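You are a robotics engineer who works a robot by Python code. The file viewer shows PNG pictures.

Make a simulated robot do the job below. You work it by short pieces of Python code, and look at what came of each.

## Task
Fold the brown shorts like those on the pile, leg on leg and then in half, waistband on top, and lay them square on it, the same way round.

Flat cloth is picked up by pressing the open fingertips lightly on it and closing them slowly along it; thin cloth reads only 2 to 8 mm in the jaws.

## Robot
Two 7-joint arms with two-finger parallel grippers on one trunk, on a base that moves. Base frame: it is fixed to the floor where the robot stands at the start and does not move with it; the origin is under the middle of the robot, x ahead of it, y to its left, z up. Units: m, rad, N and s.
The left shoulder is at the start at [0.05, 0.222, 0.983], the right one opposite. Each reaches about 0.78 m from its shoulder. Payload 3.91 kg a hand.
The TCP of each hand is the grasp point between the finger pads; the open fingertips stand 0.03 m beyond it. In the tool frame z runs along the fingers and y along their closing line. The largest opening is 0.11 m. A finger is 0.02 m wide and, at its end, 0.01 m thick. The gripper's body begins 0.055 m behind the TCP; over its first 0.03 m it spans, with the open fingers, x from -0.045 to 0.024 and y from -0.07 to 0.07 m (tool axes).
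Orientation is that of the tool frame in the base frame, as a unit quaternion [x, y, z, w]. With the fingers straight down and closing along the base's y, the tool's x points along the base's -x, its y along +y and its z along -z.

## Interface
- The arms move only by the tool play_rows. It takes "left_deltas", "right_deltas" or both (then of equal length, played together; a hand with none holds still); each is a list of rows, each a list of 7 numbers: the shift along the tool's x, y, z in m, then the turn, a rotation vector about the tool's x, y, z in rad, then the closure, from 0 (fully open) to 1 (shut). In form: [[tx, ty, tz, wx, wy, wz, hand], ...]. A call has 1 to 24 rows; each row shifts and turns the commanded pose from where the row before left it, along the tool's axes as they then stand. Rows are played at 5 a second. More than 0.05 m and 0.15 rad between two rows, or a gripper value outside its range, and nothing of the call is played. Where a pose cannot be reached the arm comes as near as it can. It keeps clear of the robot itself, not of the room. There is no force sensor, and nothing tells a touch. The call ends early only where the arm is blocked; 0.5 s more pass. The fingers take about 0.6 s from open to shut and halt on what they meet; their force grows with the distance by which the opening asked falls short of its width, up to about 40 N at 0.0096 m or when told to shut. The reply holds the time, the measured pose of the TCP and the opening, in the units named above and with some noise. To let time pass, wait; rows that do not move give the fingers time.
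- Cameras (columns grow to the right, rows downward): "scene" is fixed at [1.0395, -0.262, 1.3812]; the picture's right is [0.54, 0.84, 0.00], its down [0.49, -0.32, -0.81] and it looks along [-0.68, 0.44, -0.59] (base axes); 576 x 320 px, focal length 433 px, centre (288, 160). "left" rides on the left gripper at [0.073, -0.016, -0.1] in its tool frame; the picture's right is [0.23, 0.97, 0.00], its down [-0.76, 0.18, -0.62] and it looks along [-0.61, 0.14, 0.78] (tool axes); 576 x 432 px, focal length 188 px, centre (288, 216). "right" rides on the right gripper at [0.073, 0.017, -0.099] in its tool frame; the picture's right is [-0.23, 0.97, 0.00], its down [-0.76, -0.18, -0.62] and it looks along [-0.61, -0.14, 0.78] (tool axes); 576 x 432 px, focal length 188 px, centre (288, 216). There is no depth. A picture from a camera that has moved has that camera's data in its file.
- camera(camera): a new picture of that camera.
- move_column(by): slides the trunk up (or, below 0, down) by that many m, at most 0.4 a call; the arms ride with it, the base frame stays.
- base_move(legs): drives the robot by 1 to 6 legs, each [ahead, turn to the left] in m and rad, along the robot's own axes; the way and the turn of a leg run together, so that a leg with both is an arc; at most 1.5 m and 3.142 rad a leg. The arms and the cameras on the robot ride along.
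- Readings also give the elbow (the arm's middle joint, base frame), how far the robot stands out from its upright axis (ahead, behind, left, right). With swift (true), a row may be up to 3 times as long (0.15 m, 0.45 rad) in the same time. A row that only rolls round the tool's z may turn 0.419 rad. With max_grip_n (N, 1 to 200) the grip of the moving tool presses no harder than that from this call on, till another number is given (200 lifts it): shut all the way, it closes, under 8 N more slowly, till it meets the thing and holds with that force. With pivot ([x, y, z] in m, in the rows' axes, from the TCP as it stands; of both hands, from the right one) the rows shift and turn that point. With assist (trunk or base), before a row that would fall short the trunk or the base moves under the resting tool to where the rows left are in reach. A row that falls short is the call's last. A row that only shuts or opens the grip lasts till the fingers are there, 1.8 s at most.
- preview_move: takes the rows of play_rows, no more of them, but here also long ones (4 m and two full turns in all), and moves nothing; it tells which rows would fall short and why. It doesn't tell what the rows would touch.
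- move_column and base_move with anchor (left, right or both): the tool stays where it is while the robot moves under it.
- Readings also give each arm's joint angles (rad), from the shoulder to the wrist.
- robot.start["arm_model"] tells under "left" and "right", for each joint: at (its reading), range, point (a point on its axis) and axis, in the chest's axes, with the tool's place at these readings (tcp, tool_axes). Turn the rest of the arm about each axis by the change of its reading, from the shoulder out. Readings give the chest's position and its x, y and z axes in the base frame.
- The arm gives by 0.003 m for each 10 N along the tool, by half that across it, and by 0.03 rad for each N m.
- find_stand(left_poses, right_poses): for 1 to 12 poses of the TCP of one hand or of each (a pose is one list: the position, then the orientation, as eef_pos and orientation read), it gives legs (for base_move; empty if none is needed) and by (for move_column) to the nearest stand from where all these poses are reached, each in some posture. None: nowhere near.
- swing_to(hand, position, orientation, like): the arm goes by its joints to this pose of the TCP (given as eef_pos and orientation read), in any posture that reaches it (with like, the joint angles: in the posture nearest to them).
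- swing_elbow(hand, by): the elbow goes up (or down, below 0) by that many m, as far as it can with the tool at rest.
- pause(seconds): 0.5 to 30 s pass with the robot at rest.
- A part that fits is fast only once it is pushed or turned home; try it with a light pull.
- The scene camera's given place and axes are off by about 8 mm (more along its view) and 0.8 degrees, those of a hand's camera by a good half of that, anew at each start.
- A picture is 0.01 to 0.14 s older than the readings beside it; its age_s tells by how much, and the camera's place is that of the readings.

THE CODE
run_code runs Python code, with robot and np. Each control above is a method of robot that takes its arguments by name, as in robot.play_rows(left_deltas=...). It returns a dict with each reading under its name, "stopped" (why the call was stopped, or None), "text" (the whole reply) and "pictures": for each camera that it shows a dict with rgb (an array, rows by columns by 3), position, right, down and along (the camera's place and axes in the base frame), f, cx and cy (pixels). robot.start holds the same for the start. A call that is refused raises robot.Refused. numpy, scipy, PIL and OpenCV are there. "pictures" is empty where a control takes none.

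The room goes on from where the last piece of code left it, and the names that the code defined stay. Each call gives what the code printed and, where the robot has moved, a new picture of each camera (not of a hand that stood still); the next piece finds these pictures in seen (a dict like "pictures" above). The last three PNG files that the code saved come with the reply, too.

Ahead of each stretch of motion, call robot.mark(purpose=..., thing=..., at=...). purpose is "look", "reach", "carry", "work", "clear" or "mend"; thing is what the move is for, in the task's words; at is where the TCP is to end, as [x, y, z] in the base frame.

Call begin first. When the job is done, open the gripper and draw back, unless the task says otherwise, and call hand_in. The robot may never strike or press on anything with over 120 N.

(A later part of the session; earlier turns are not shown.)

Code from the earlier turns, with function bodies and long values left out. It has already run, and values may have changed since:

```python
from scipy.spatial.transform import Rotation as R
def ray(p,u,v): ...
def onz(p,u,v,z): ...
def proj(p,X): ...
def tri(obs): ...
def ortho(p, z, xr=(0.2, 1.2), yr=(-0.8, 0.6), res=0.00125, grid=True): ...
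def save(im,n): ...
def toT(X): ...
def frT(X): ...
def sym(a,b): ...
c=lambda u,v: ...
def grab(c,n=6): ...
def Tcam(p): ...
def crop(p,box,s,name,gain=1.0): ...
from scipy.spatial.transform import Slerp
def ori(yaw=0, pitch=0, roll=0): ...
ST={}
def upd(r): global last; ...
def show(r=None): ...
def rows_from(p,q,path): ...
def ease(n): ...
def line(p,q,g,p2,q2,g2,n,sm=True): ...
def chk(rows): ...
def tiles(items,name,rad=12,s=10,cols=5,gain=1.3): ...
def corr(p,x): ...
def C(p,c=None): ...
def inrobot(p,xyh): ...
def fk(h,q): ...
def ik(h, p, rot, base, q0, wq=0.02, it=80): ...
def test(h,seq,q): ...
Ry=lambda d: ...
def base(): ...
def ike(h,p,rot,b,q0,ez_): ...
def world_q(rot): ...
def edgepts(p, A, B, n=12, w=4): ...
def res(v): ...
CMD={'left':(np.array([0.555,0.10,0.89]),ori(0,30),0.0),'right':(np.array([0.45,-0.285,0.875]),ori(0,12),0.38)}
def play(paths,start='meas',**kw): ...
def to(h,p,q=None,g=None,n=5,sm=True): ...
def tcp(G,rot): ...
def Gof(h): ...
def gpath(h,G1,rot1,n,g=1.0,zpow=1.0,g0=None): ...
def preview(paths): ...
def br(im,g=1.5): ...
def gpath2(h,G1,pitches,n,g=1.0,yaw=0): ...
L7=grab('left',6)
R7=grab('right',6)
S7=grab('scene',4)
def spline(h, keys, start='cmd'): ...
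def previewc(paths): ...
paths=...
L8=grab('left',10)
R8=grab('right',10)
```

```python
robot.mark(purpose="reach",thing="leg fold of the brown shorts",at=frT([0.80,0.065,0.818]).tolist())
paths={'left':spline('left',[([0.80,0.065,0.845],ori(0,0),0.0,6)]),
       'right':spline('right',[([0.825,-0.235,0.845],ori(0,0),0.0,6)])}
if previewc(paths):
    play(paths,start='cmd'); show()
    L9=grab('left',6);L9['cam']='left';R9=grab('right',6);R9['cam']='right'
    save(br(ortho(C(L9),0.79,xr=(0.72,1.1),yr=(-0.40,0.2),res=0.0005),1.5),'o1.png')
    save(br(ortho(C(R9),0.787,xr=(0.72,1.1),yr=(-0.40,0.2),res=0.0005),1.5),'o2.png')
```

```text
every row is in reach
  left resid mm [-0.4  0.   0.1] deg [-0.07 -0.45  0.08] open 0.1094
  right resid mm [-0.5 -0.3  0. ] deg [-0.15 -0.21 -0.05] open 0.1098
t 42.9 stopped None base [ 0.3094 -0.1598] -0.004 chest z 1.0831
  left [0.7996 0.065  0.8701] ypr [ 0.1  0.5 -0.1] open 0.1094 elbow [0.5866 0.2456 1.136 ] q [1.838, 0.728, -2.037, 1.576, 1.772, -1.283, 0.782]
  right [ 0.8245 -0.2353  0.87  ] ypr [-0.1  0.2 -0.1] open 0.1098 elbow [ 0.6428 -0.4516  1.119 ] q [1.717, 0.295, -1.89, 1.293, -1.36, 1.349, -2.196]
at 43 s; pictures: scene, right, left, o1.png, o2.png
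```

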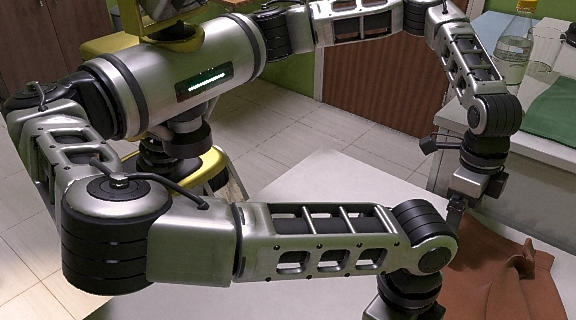

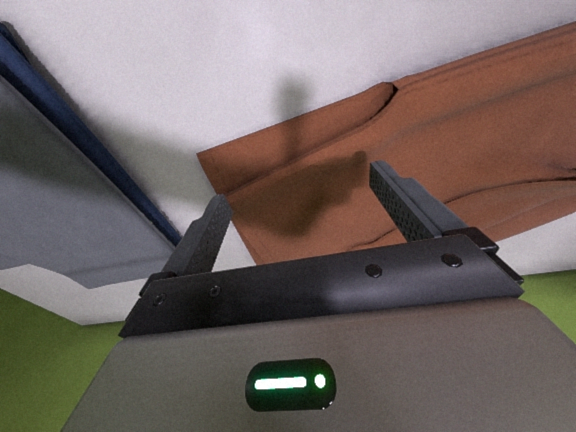

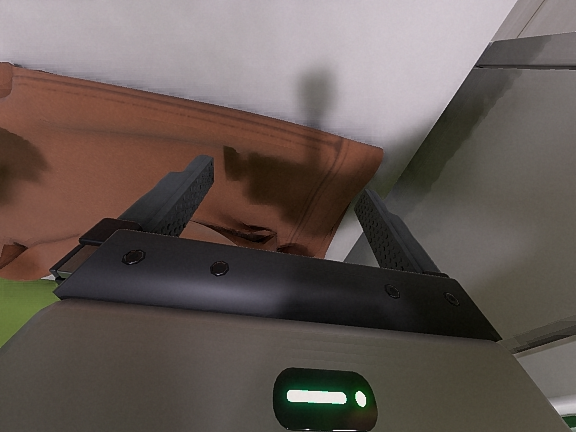

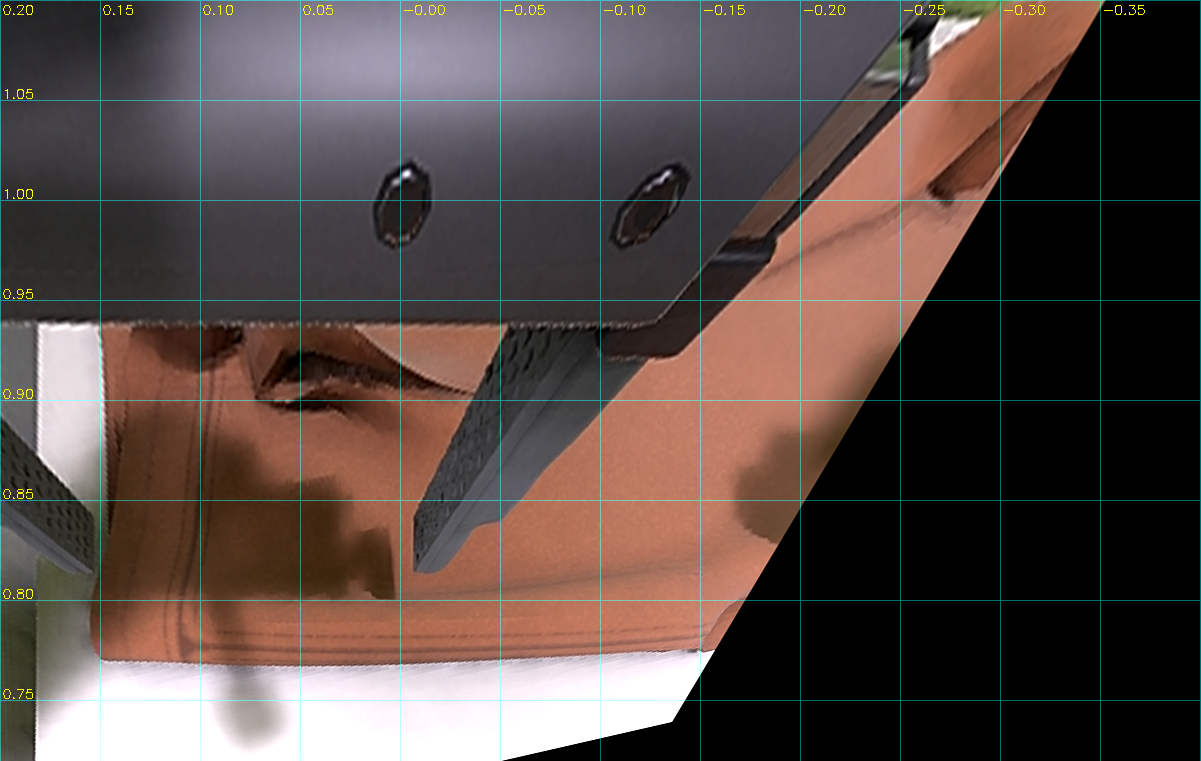

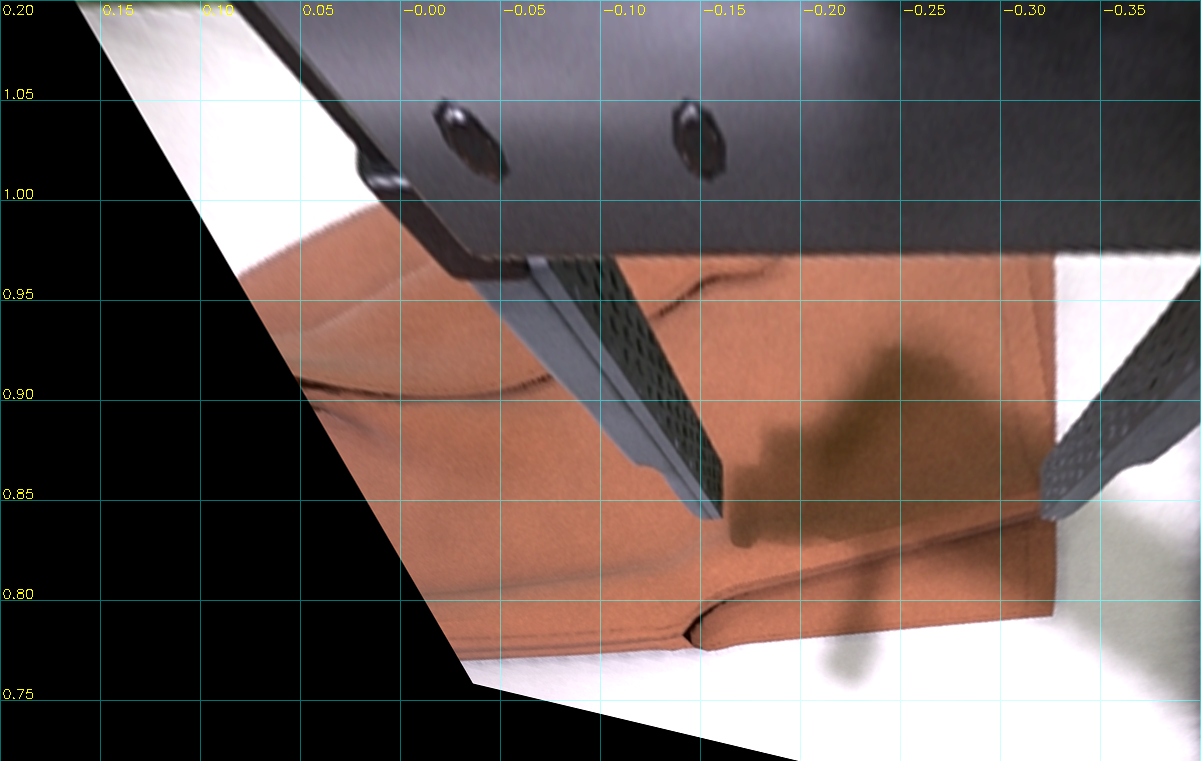

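```python
robot.mark(purpose="mend",thing="upper leg of the brown shorts: line it up",at=frT([0.835,-0.24,0.817]).tolist())
play({'left':to('left',[0.792,0.065,0.8195],n=5),'right':to('right',[0.872,-0.24,0.8195],ori(10,0),n=5)},start='cmd')
Ra=grab('right',6);Ra['cam']='right'
z0=ST['right'][0][2]
play({'right':to('right',[0.862,-0.24,0.8172],ori(7,0),n=3,sm=False)},start='cmd')
Rb_=grab('right',6);Rb_['cam']='right'
show()
kw=dict(xr=(0.76,0.96),yr=(-0.36,-0.10),res=0.0004)
save(br(np.hstack([ortho(C(Ra),0.786,**kw),ortho(C(Rb_),0.786,**kw)]),1.6),'o1.png')
```

```text
left resid mm [-0.5 -0.4  0.4] deg [-0.05 -0.34  0.08] open 0.1094
  right resid mm [-0.8  0.1 -0.1] deg [-0.11  0.01 -0.12] open 0.1098
  right resid mm [-0.6  0.3  0. ] deg [-0.12 -0.1   0.07] open 0.1098
t 45.4 stopped None base [ 0.3094 -0.1598] -0.004 chest z 1.084
  left [0.7915 0.0646 0.8201] ypr [ 0.1  0.3 -0.1] open 0.1094 elbow [0.5914 0.2442 1.118 ] q [1.758, 0.719, -2.091, 1.588, 1.712, -1.173, 0.812]
  right [ 0.8614 -0.2397  0.8172] ypr [ 7.1  0.1 -0.1] open 0.1098 elbow [ 0.6507 -0.4227  1.081 ] q [1.581, 0.195, -1.899, 1.018, -1.389, 1.3, -2.477]
at 46 s; pictures: scene, right, left, o1.png
```

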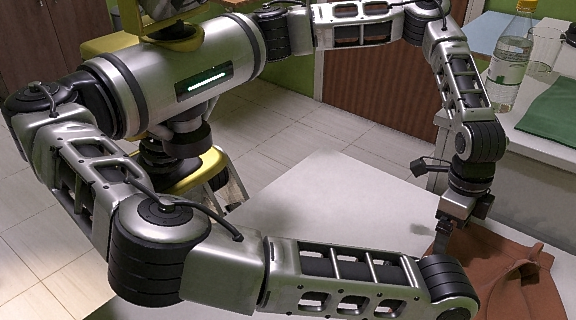

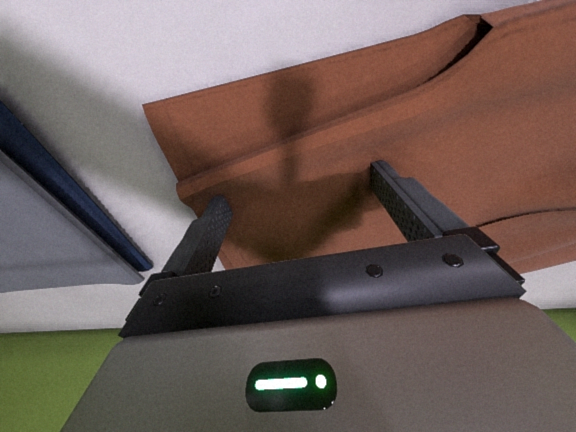

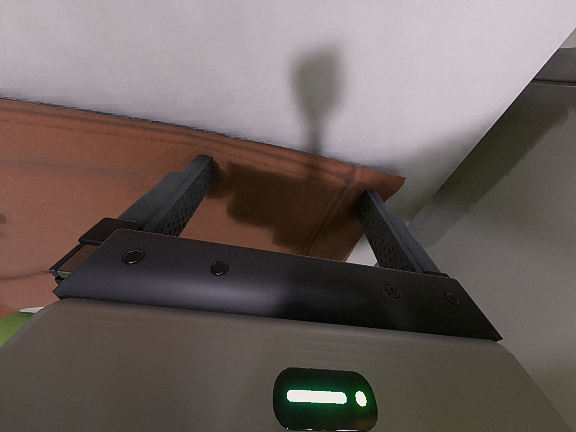

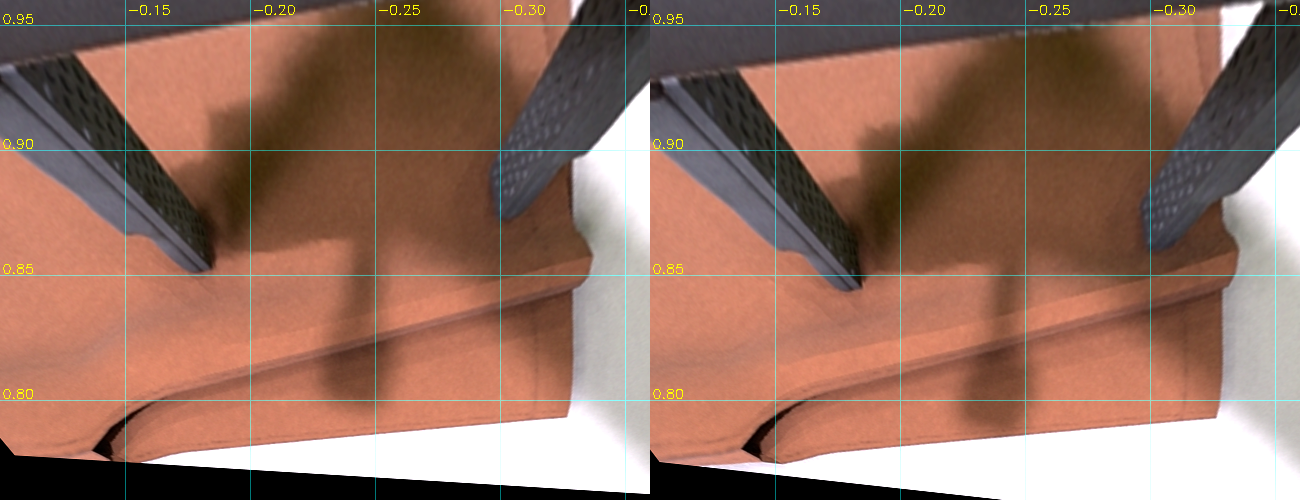

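```python
play({'right':to('right',[0.850,-0.24,0.8156],ori(4,0),n=3,sm=False)},start='cmd')
Rc_=grab('right',6);Rc_['cam']='right'
save(br(np.hstack([ortho(C(Rb_),0.786,**kw),ortho(C(Rc_),0.786,**kw)]),1.6),'o1.png')
crop(Rc_,(130,90,430,240),4,'f.png',2.0)
```

```text
right resid mm [-0.6  0.5  0.8] deg [-0.04 -0.34  0.26] open 0.1098
at 47 s; pictures: scene, right, o1.png, f.png
```

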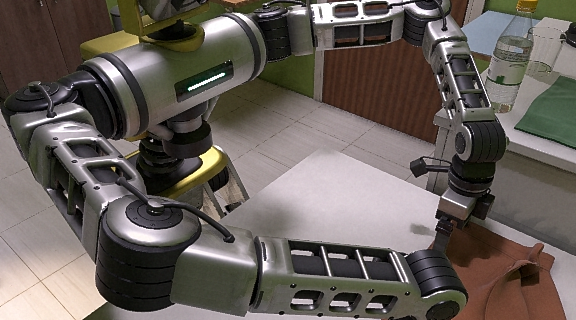

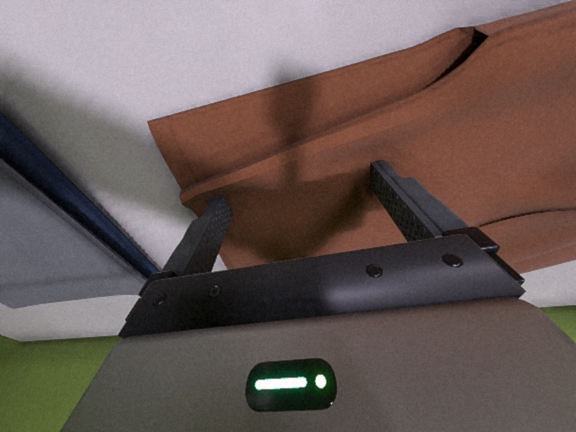

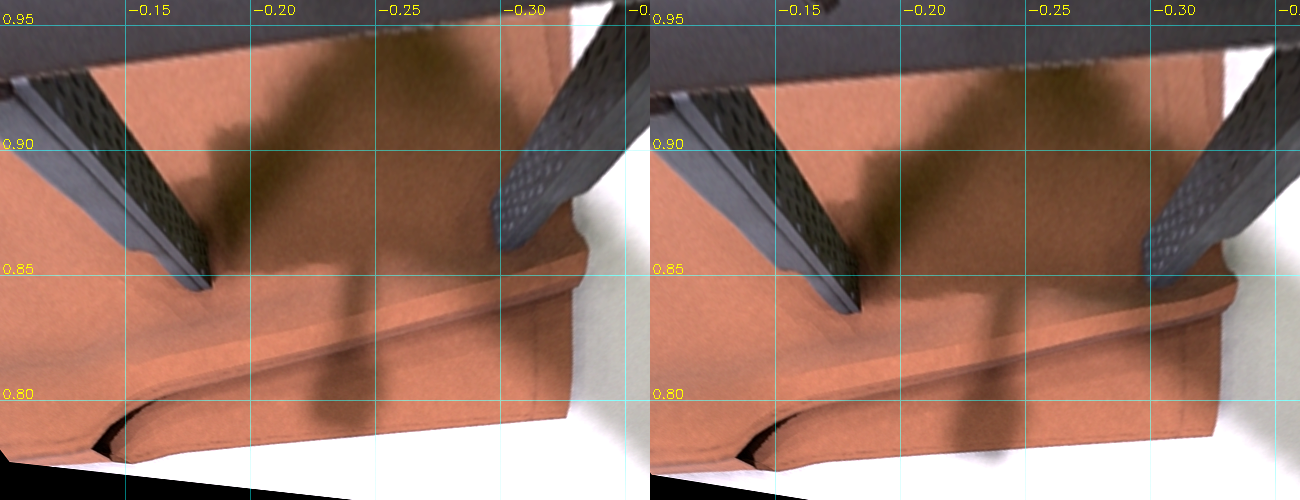

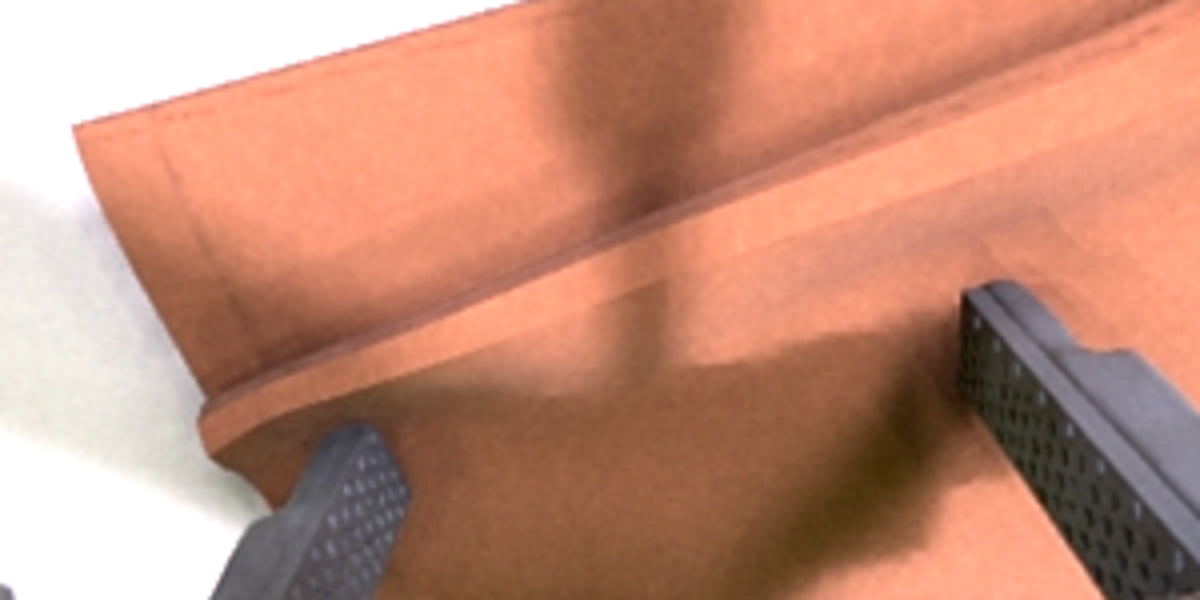

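```python
p=CMD['right'][0]
path=[(p+[0,0,0.0009],CMD['right'][1],0.0)]+line(p+[0,0,0.0009],CMD['right'][1],0,p+[-0.012,0,0.0009],ori(1,0),0,3,sm=False)
play({'right':path},start='cmd'); print(ST['right'][0])
Rd_=grab('right',6);Rd_['cam']='right'
save(br(np.hstack([ortho(C(Rc_),0.786,**kw),ortho(C(Rd_),0.786,**kw)]),1.6),'o1.png')
```

```text
right resid mm [-0.3  0.4  0.5] deg [ 0.08 -0.24  0.34] open 0.1098
[ 0.8377 -0.2396  0.817 ]
at 48 s; pictures: scene, right, o1.png
```

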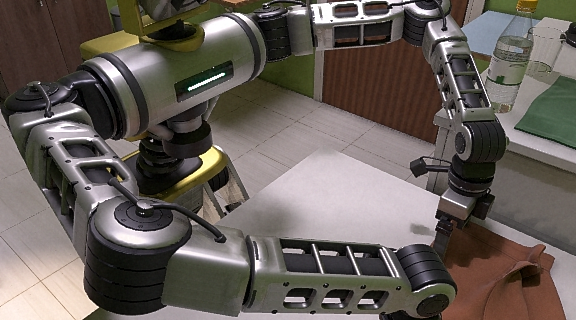

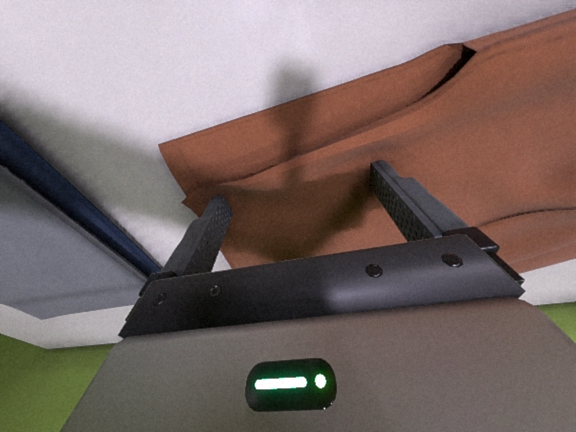

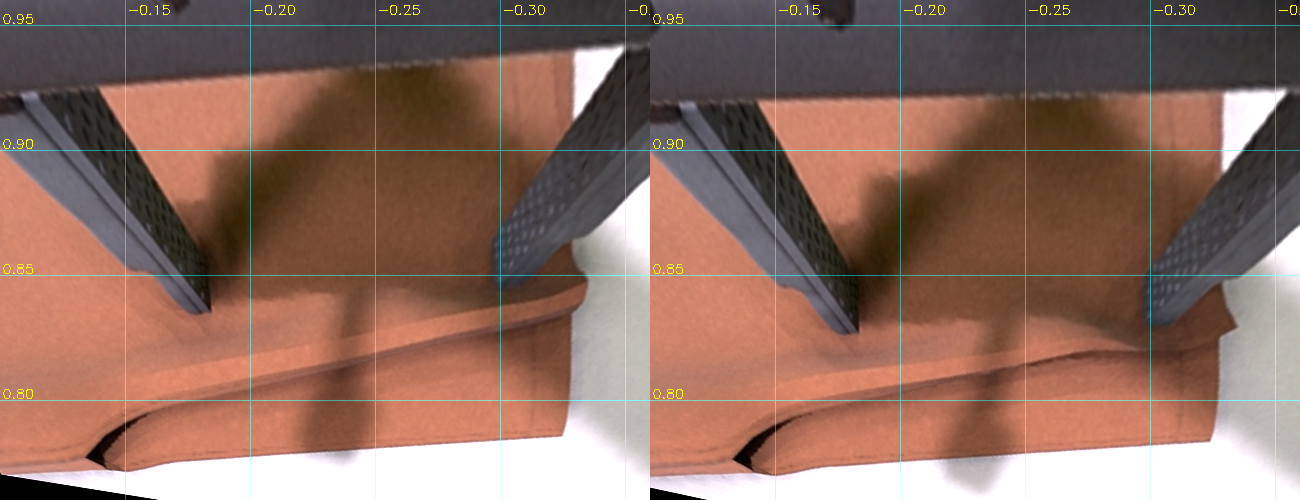

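```python
p=CMD['right'][0]
play({'right':to('right',p+[-0.018,0,-0.0002],ori(-2,0,-0.2),n=4,sm=False)},start='cmd'); print(ST['right'][0])
Re_=grab('right',6);Re_['cam']='right'
kw=dict(xr=(0.74,0.94),yr=(-0.36,-0.10),res=0.0004)
save(br(np.hstack([ortho(C(Rd_),0.786,**kw),ortho(C(Re_),0.786,**kw)]),1.6),'o1.png')
crop(Re_,(130,90,430,240),4,'f.png',2.0)
```

```text
right resid mm [-0.6  0.   0.5] deg [ 0.07 -0.1  -0.24] open 0.1098
[ 0.8194 -0.24    0.8168]
at 49 s; pictures: scene, right, o1.png, f.png
```

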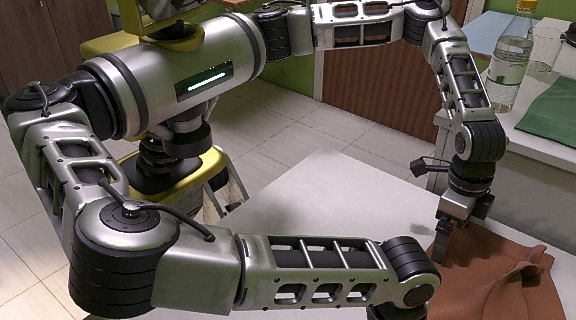

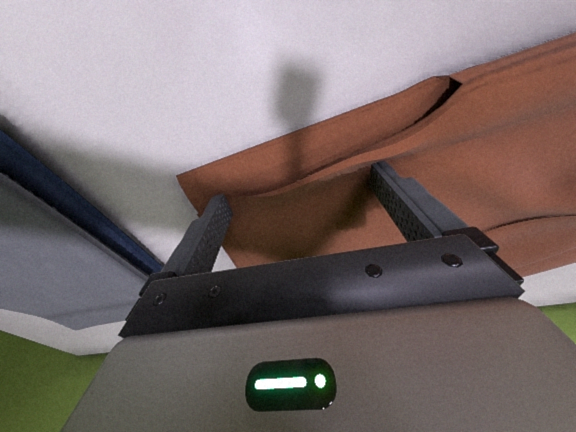

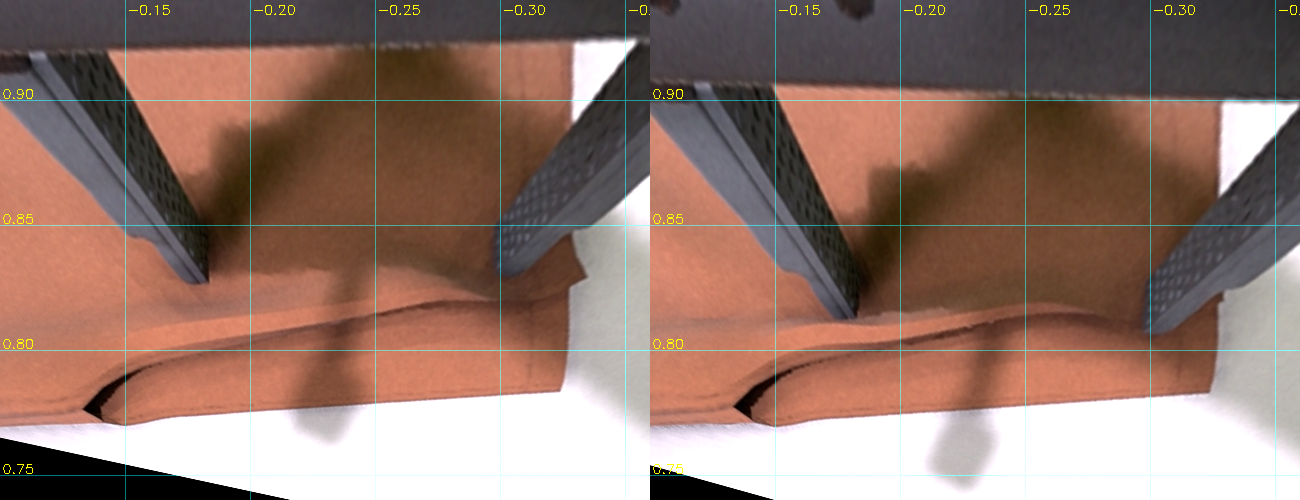

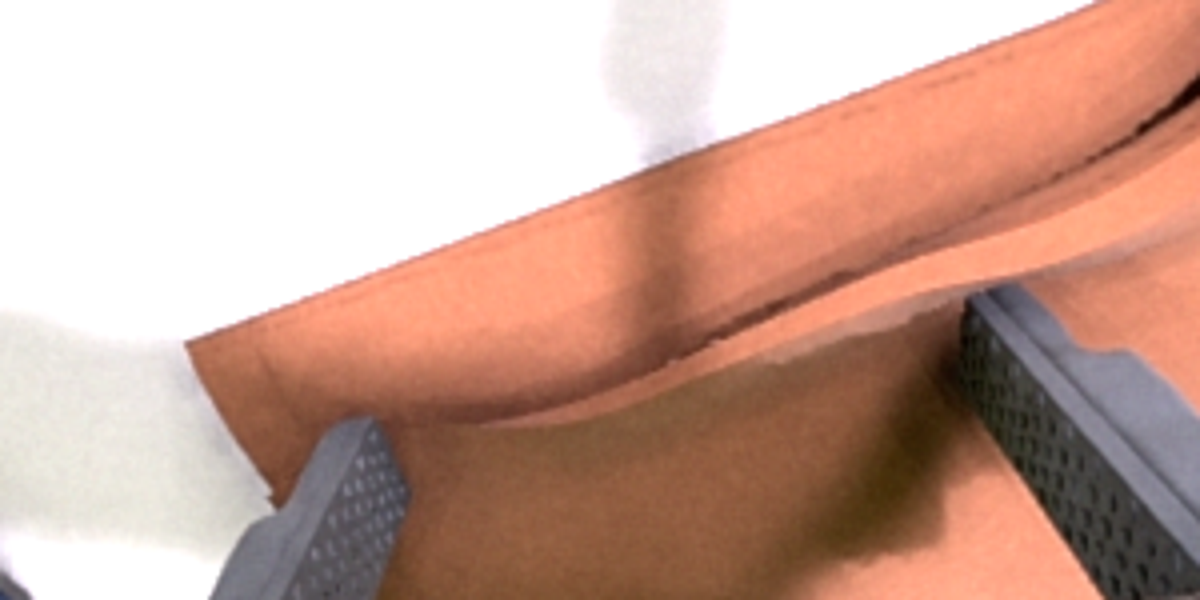

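```python
robot.mark(purpose="mend",thing="brown shorts: slide nearer",at=frT([0.585,0.065,0.815]).tolist())
paths={}
for h,da in (('left',-0.208),('right',-0.202)):
    p,q,g=CMD[h]; p1=np.array([p[0],p[1],0.8143]); q1=ori(0,0) if h=='left' else ori(-2,0)
    paths[h]=line(p,q,0,p1,q1,0,2)+line(p1,q1,0,p1+[da,0,0],q1 if h=='left' else ori(0,0),0,12)
if previewc(paths):
    play(paths,start='cmd'); show()
    La=grab('left',6);La['cam']='left';Ra=grab('right',6);Ra['cam']='right';Sa=grab('scene',6);Sa['cam']='scene'
    save(br(ortho(C(Sa),0.788,xr=(0.5,0.95),yr=(-0.40,0.2),res=0.0005),1.3),'o1.png')
    crop(Sa,(200,120,576,320),3,'f.png',1.5)
```

```text
every row is in reach
  left resid mm [ 1.1 -0.6  2. ] deg [ 0.06 -0.36 -0.05] open 0.1094
  right resid mm [-0.5 -0.1  0.7] deg [ 0.19 -0.26 -0.17] open 0.1098
t 52.2 stopped None base [ 0.3094 -0.1598] -0.004 chest z 1.0842
  left [0.5851 0.0644 0.8163] ypr [-0.1  0.4  0.1] open 0.1094 elbow [0.5019 0.3234 1.105 ] q [1.792, 1.122, -2.175, 2.438, 1.309, -1.239, 1.337]
  right [ 0.6175 -0.2401  0.815 ] ypr [-0.2  0.3  0.2] open 0.1098 elbow [ 0.6252 -0.5048  1.121 ] q [1.74, 0.48, -2.042, 2.176, -1.679, 1.161, -1.459]
at 52 s; pictures: scene, right, left, o1.png, f.png
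```

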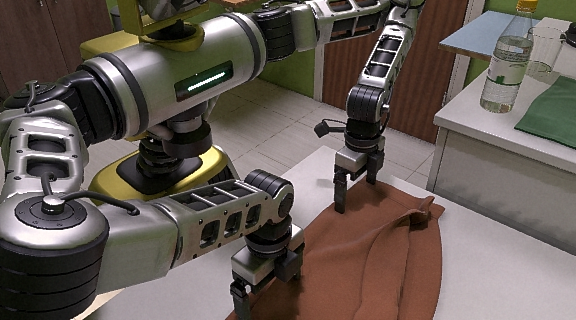

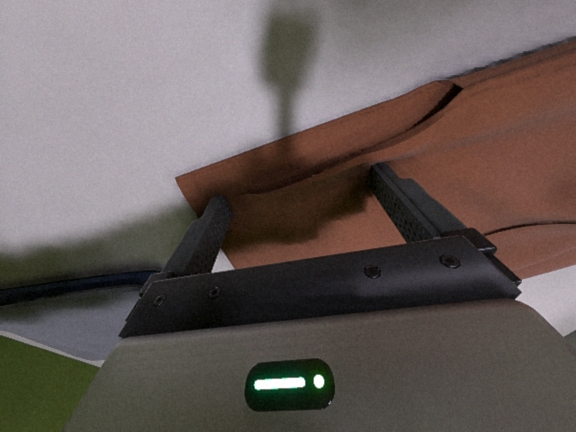

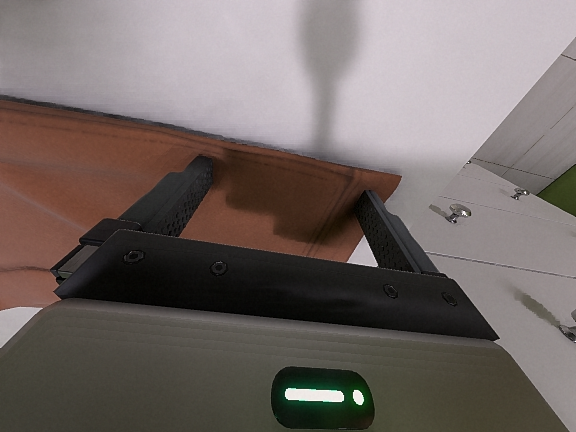

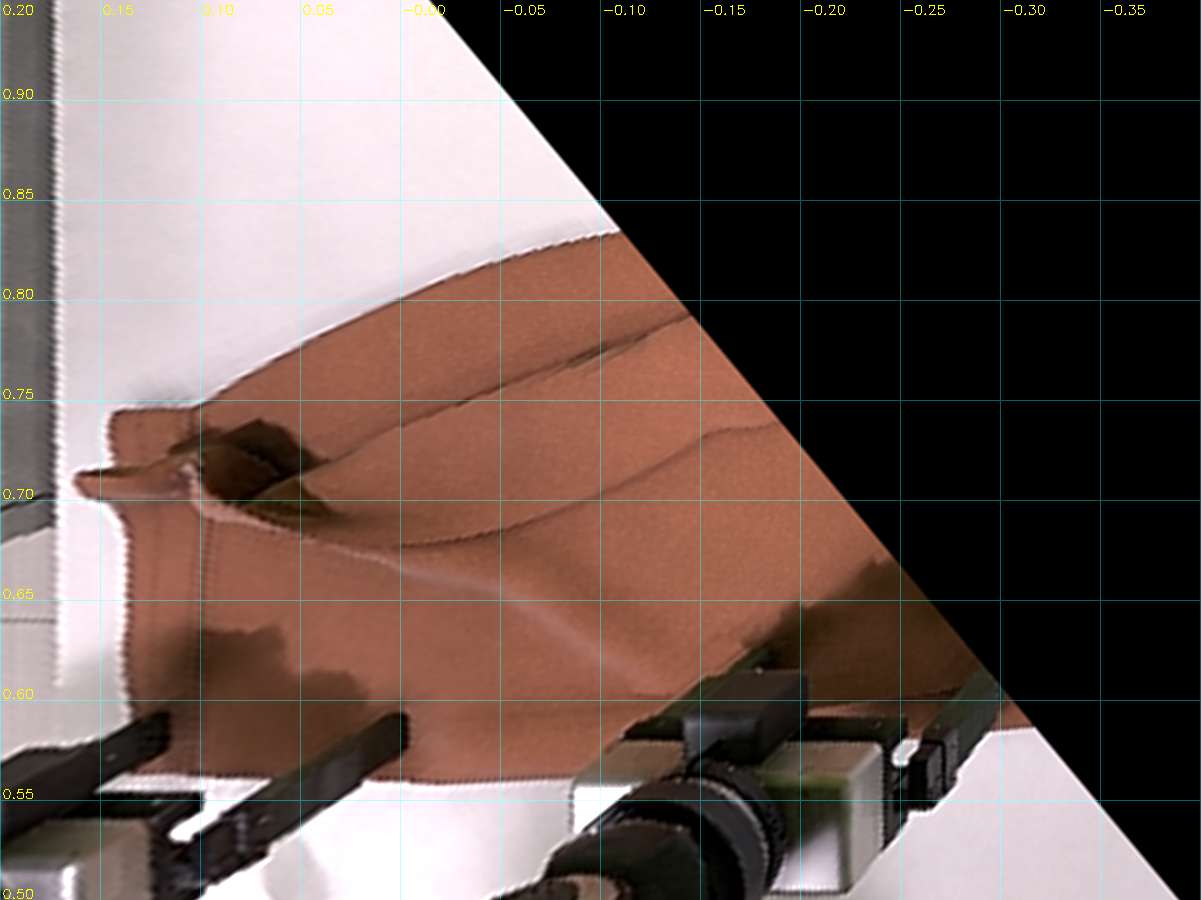

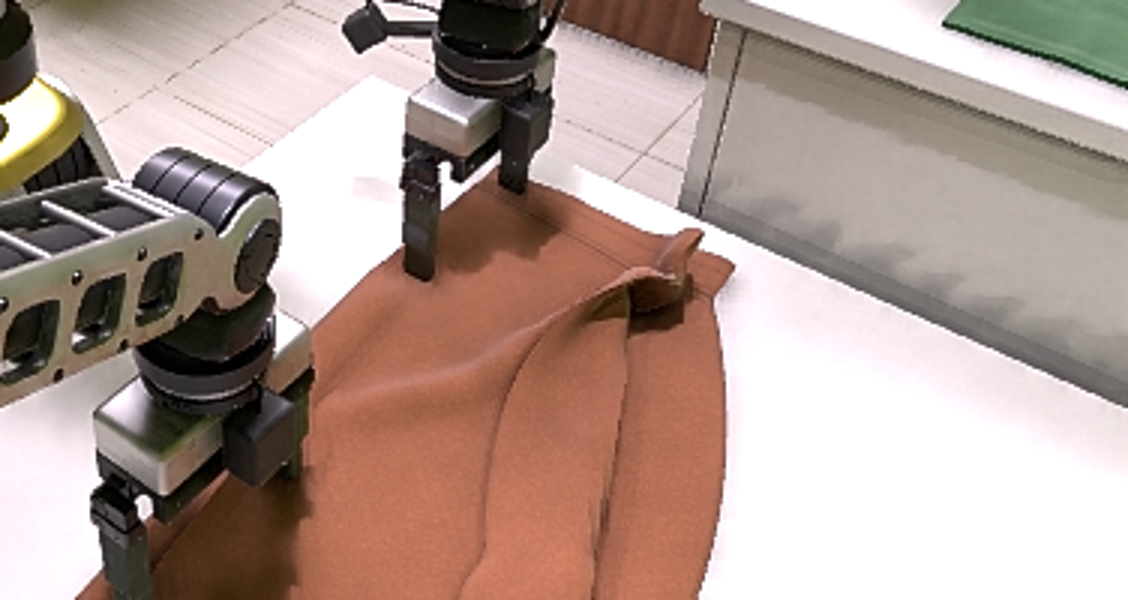

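```python
robot.mark(purpose="mend",thing="turned-back edge of the brown shorts",at=frT([0.66,0.03,0.82]).tolist())
paths={'left':spline('left',[([0.59,0.064,0.815],ori(0,0),0.0,2),([0.66,0.035,0.86],ori(5,6),0.0,4)]),
       'right':spline('right',[([0.62,-0.24,0.815],ori(0,0),0.0,2),([0.735,-0.21,0.86],ori(10,6),0.0,4)])}
if previewc(paths):
    play(paths,start='cmd'); show()
    La=grab('left',8);La['cam']='left';Ra=grab('right',8);Ra['cam']='right';Sa=grab('scene',6);Sa['cam']='scene'
    kw=dict(xr=(0.53,0.92),yr=(-0.40,0.2),res=0.0005)
    save(br(ortho(C(La),0.79,**kw),1.6),'o1.png');save(br(ortho(C(Ra),0.79,**kw),1.6),'o2.png')
    crop(Sa,(200,120,576,320),3,'f.png',1.5)
```

```text
every row is in reach
  left resid mm [ 0.4 -0.4  0.7] deg [0.01 0.27 0.09] open 0.1094
  right resid mm [-0.1 -0.1  0.4] deg [0.09 0.21 0.05] open 0.1098
t 54.1 stopped None base [ 0.3094 -0.1598] -0.004 chest z 1.0836
  left [0.6578 0.0344 0.8856] ypr [5.1 5.7 0. ] open 0.1094 elbow [0.536  0.2949 1.137 ] q [1.908, 0.962, -1.983, 2.271, 1.532, -1.326, 1.382]
  right [ 0.7323 -0.2105  0.8853] ypr [10.   5.8  0.1] open 0.1098 elbow [ 0.6297 -0.48    1.149 ] q [1.829, 0.394, -1.906, 1.799, -1.482, 1.253, -1.953]
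at 54 s; pictures: scene, right, left, o1.png, o2.png, f.png
```

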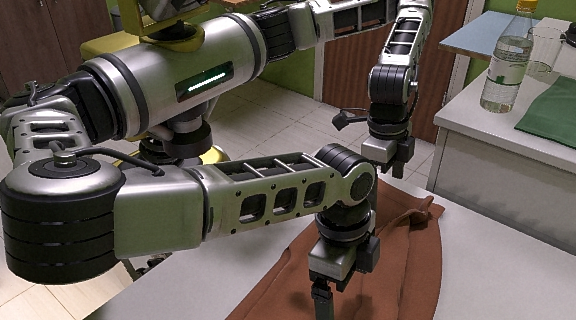

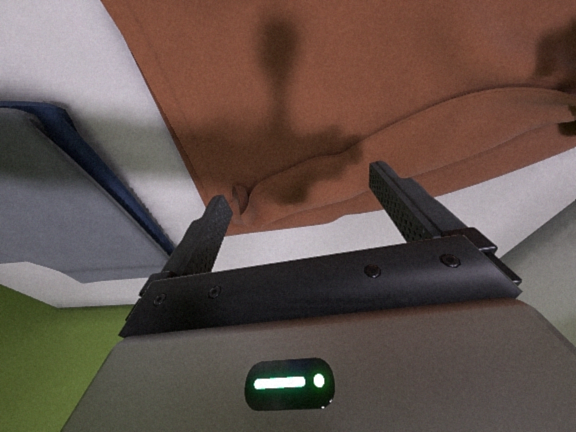

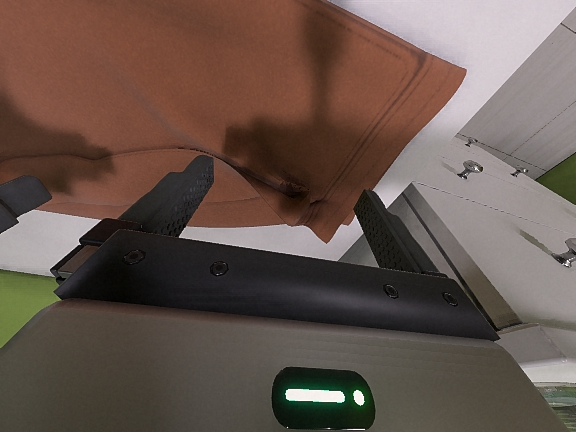

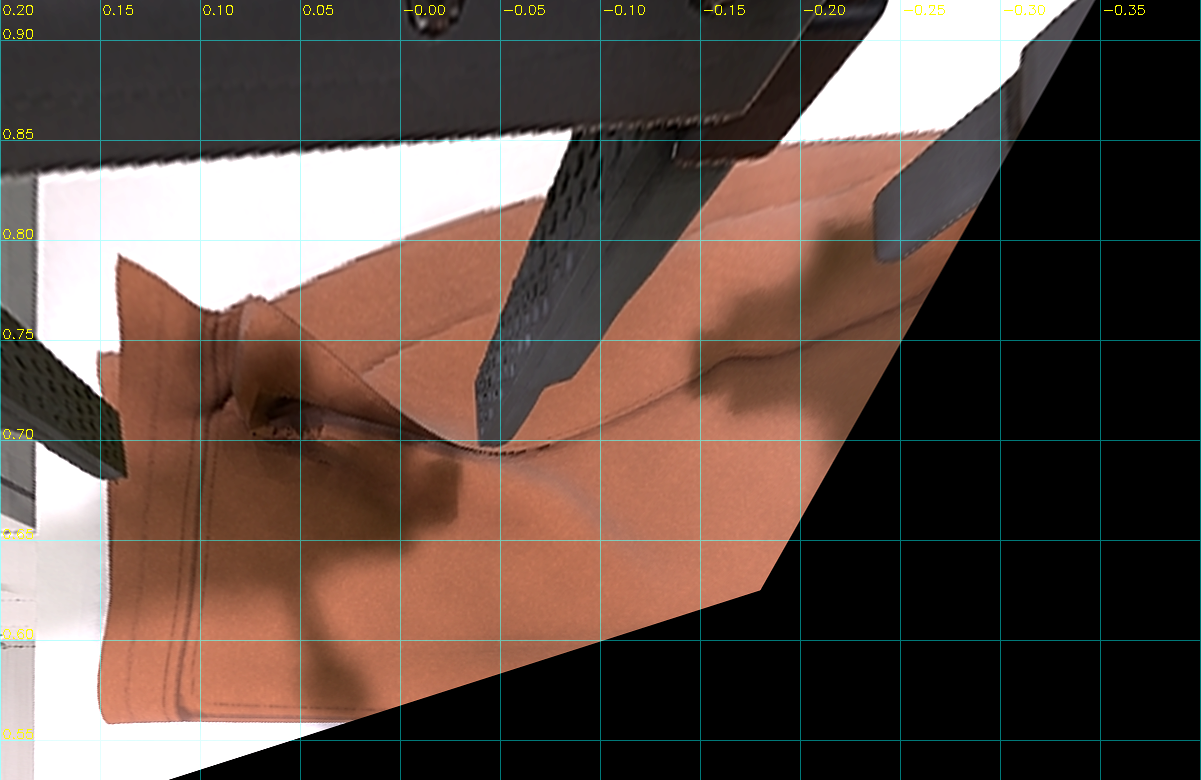

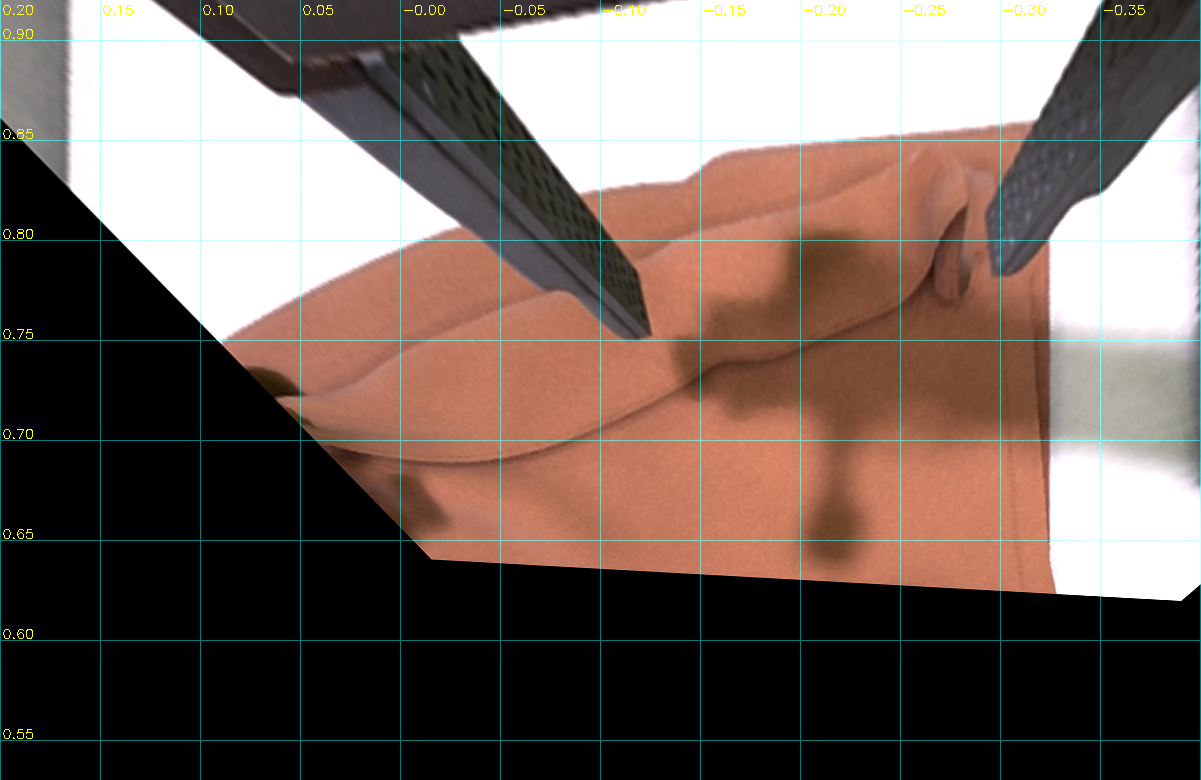

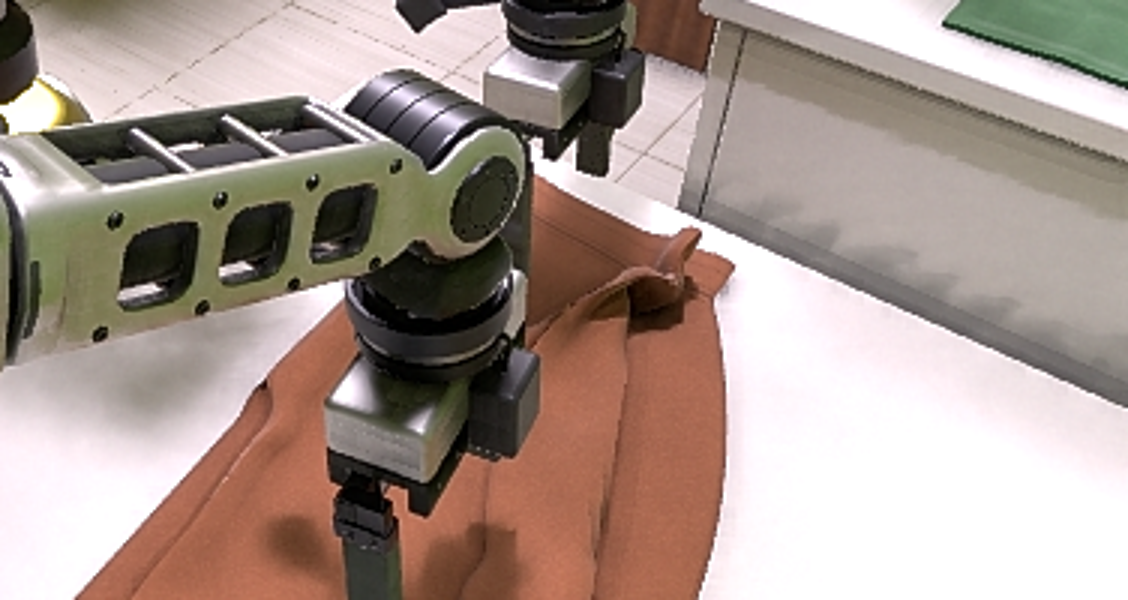

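```python
robot.mark(purpose="mend",thing="turned-back edge of the brown shorts: stroke it out",at=frT([0.80,0.015,0.818]).tolist())
zz=0.818-0.025
paths={'left':spline('left',[([0.660,0.016,zz+0.006],ori(0,0),0.0,4),([0.668,0.015,zz],ori(0,0),0.0,2),([0.735,0.015,zz],ori(9,0),0.0,7)]),
       'right':spline('right',[([0.720,-0.195,zz+0.006],ori(18,0),0.17,4),([0.728,-0.195,zz],ori(18,0),0.17,2),([0.788,-0.198,zz],ori(14,0),0.17,7)])}
if previewc(paths):
    play(paths,start='cmd'); show()
    La=grab('left',4);La['cam']='left';Ra=grab('right',4);Ra['cam']='right';Sa=grab('scene',4);Sa['cam']='scene'
    crop(La,(60,60,460,260),3,'f1.png',1.8);crop(Ra,(130,60,530,260),3,'f2.png',1.8)
    crop(Sa,(200,120,576,320),3,'f.png',1.5)
```

```text
every row is in reach
  left resid mm [ 0.3 -0.3  0.1] deg [ 0.01  0.11 -0.07] open 0.1094
  right resid mm [-0.3 -0.1 -0.2] deg [0.35 0.1  0.16] open 0.0908
t 57.1 stopped None base [ 0.3094 -0.1598] -0.004 chest z 1.084
  left [0.7353 0.0147 0.8181] ypr [ 8.9 -0.1  0. ] open 0.1094 elbow [0.5926 0.2448 1.109 ] q [1.712, 0.721, -2.007, 1.831, 1.588, -1.215, 1.243]
  right [ 0.7877 -0.1981  0.8178] ypr [14.2 -0.   0.4] open 0.0908 elbow [ 0.6485 -0.4366  1.095 ] q [1.632, 0.243, -1.918, 1.388, -1.442, 1.251, -2.281]
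at 57 s; pictures: scene, right, left, f1.png, f2.png, f.png
```

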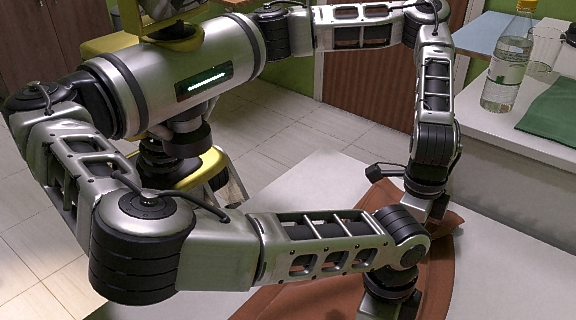

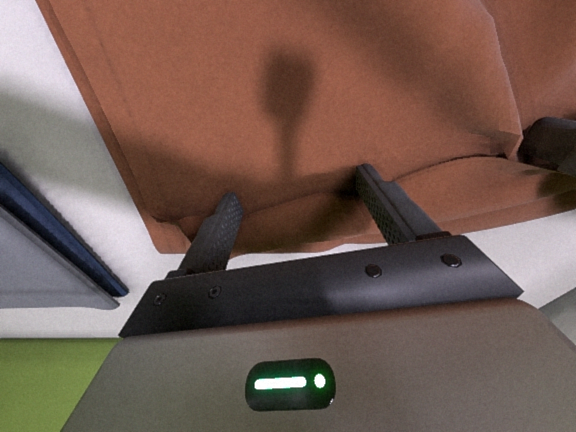

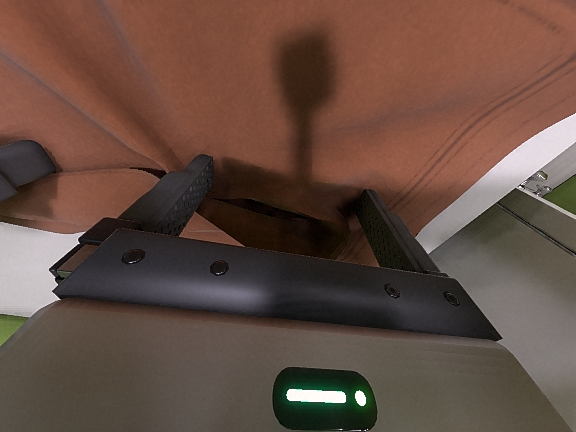

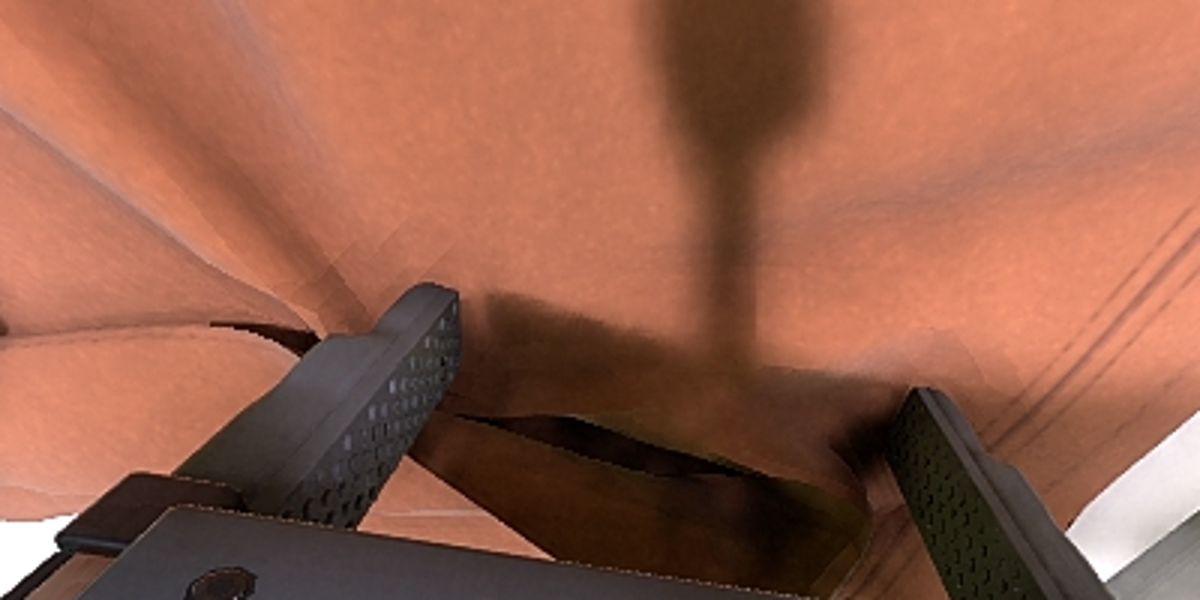

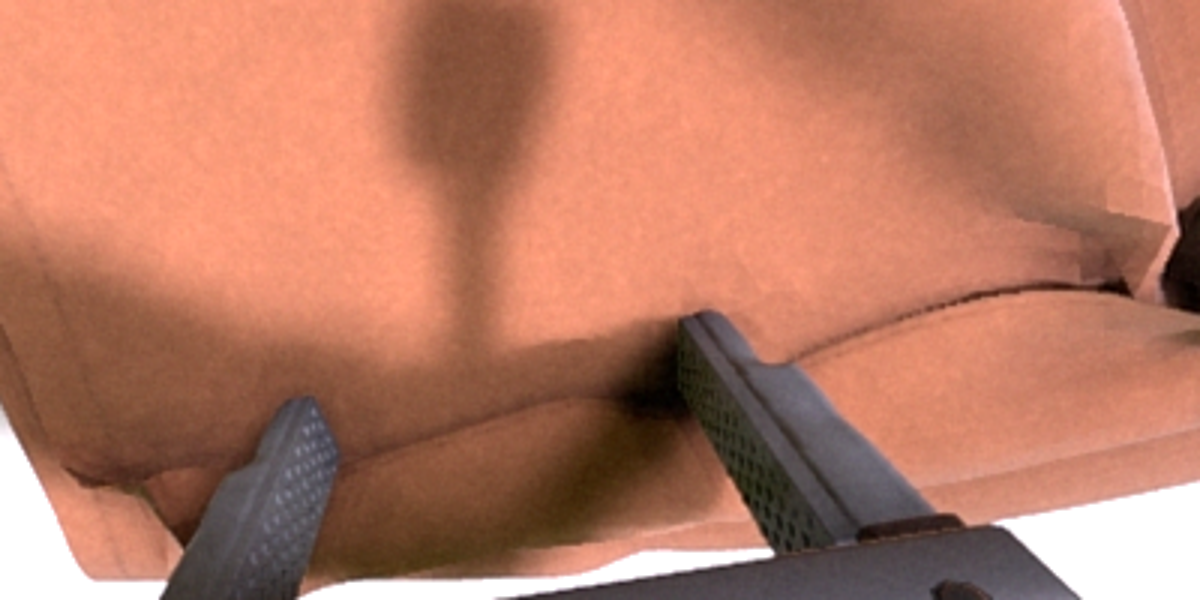

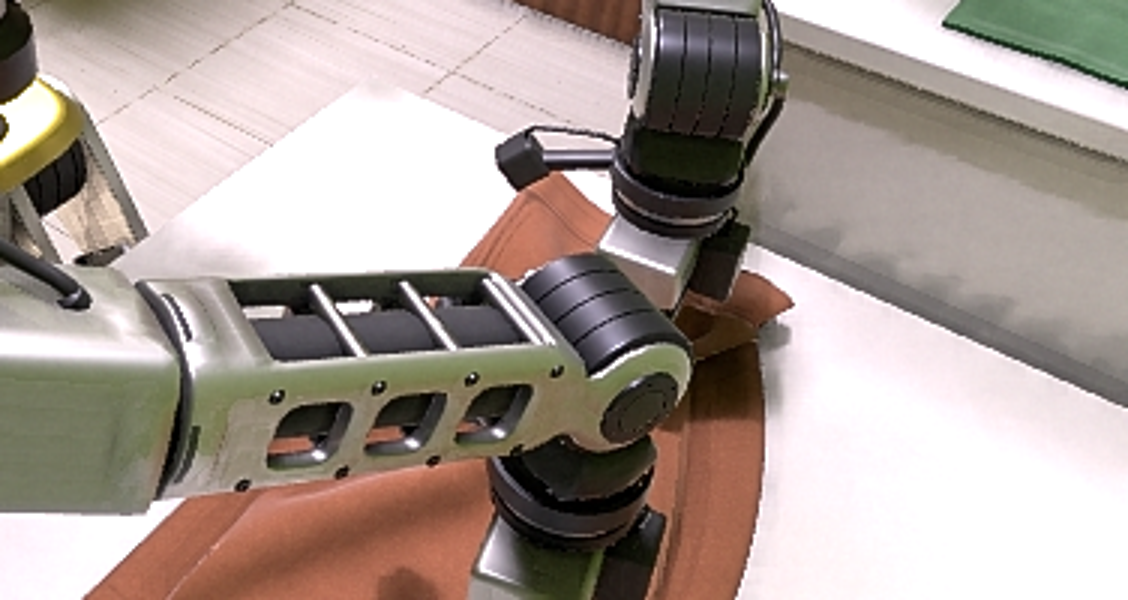

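```python
kw=dict(xr=(0.53,0.92),yr=(-0.40,0.2),res=0.0005)
save(br(ortho(C(Sa),0.786,**kw),1.4),'o1.png');save(br(ortho(C(La),0.788,**kw),1.8),'o2.png');save(br(ortho(C(Ra),0.788,**kw),1.8),'o3.png')
```

```text
at 57 s; pictures: o1.png, o2.png, o3.png
```

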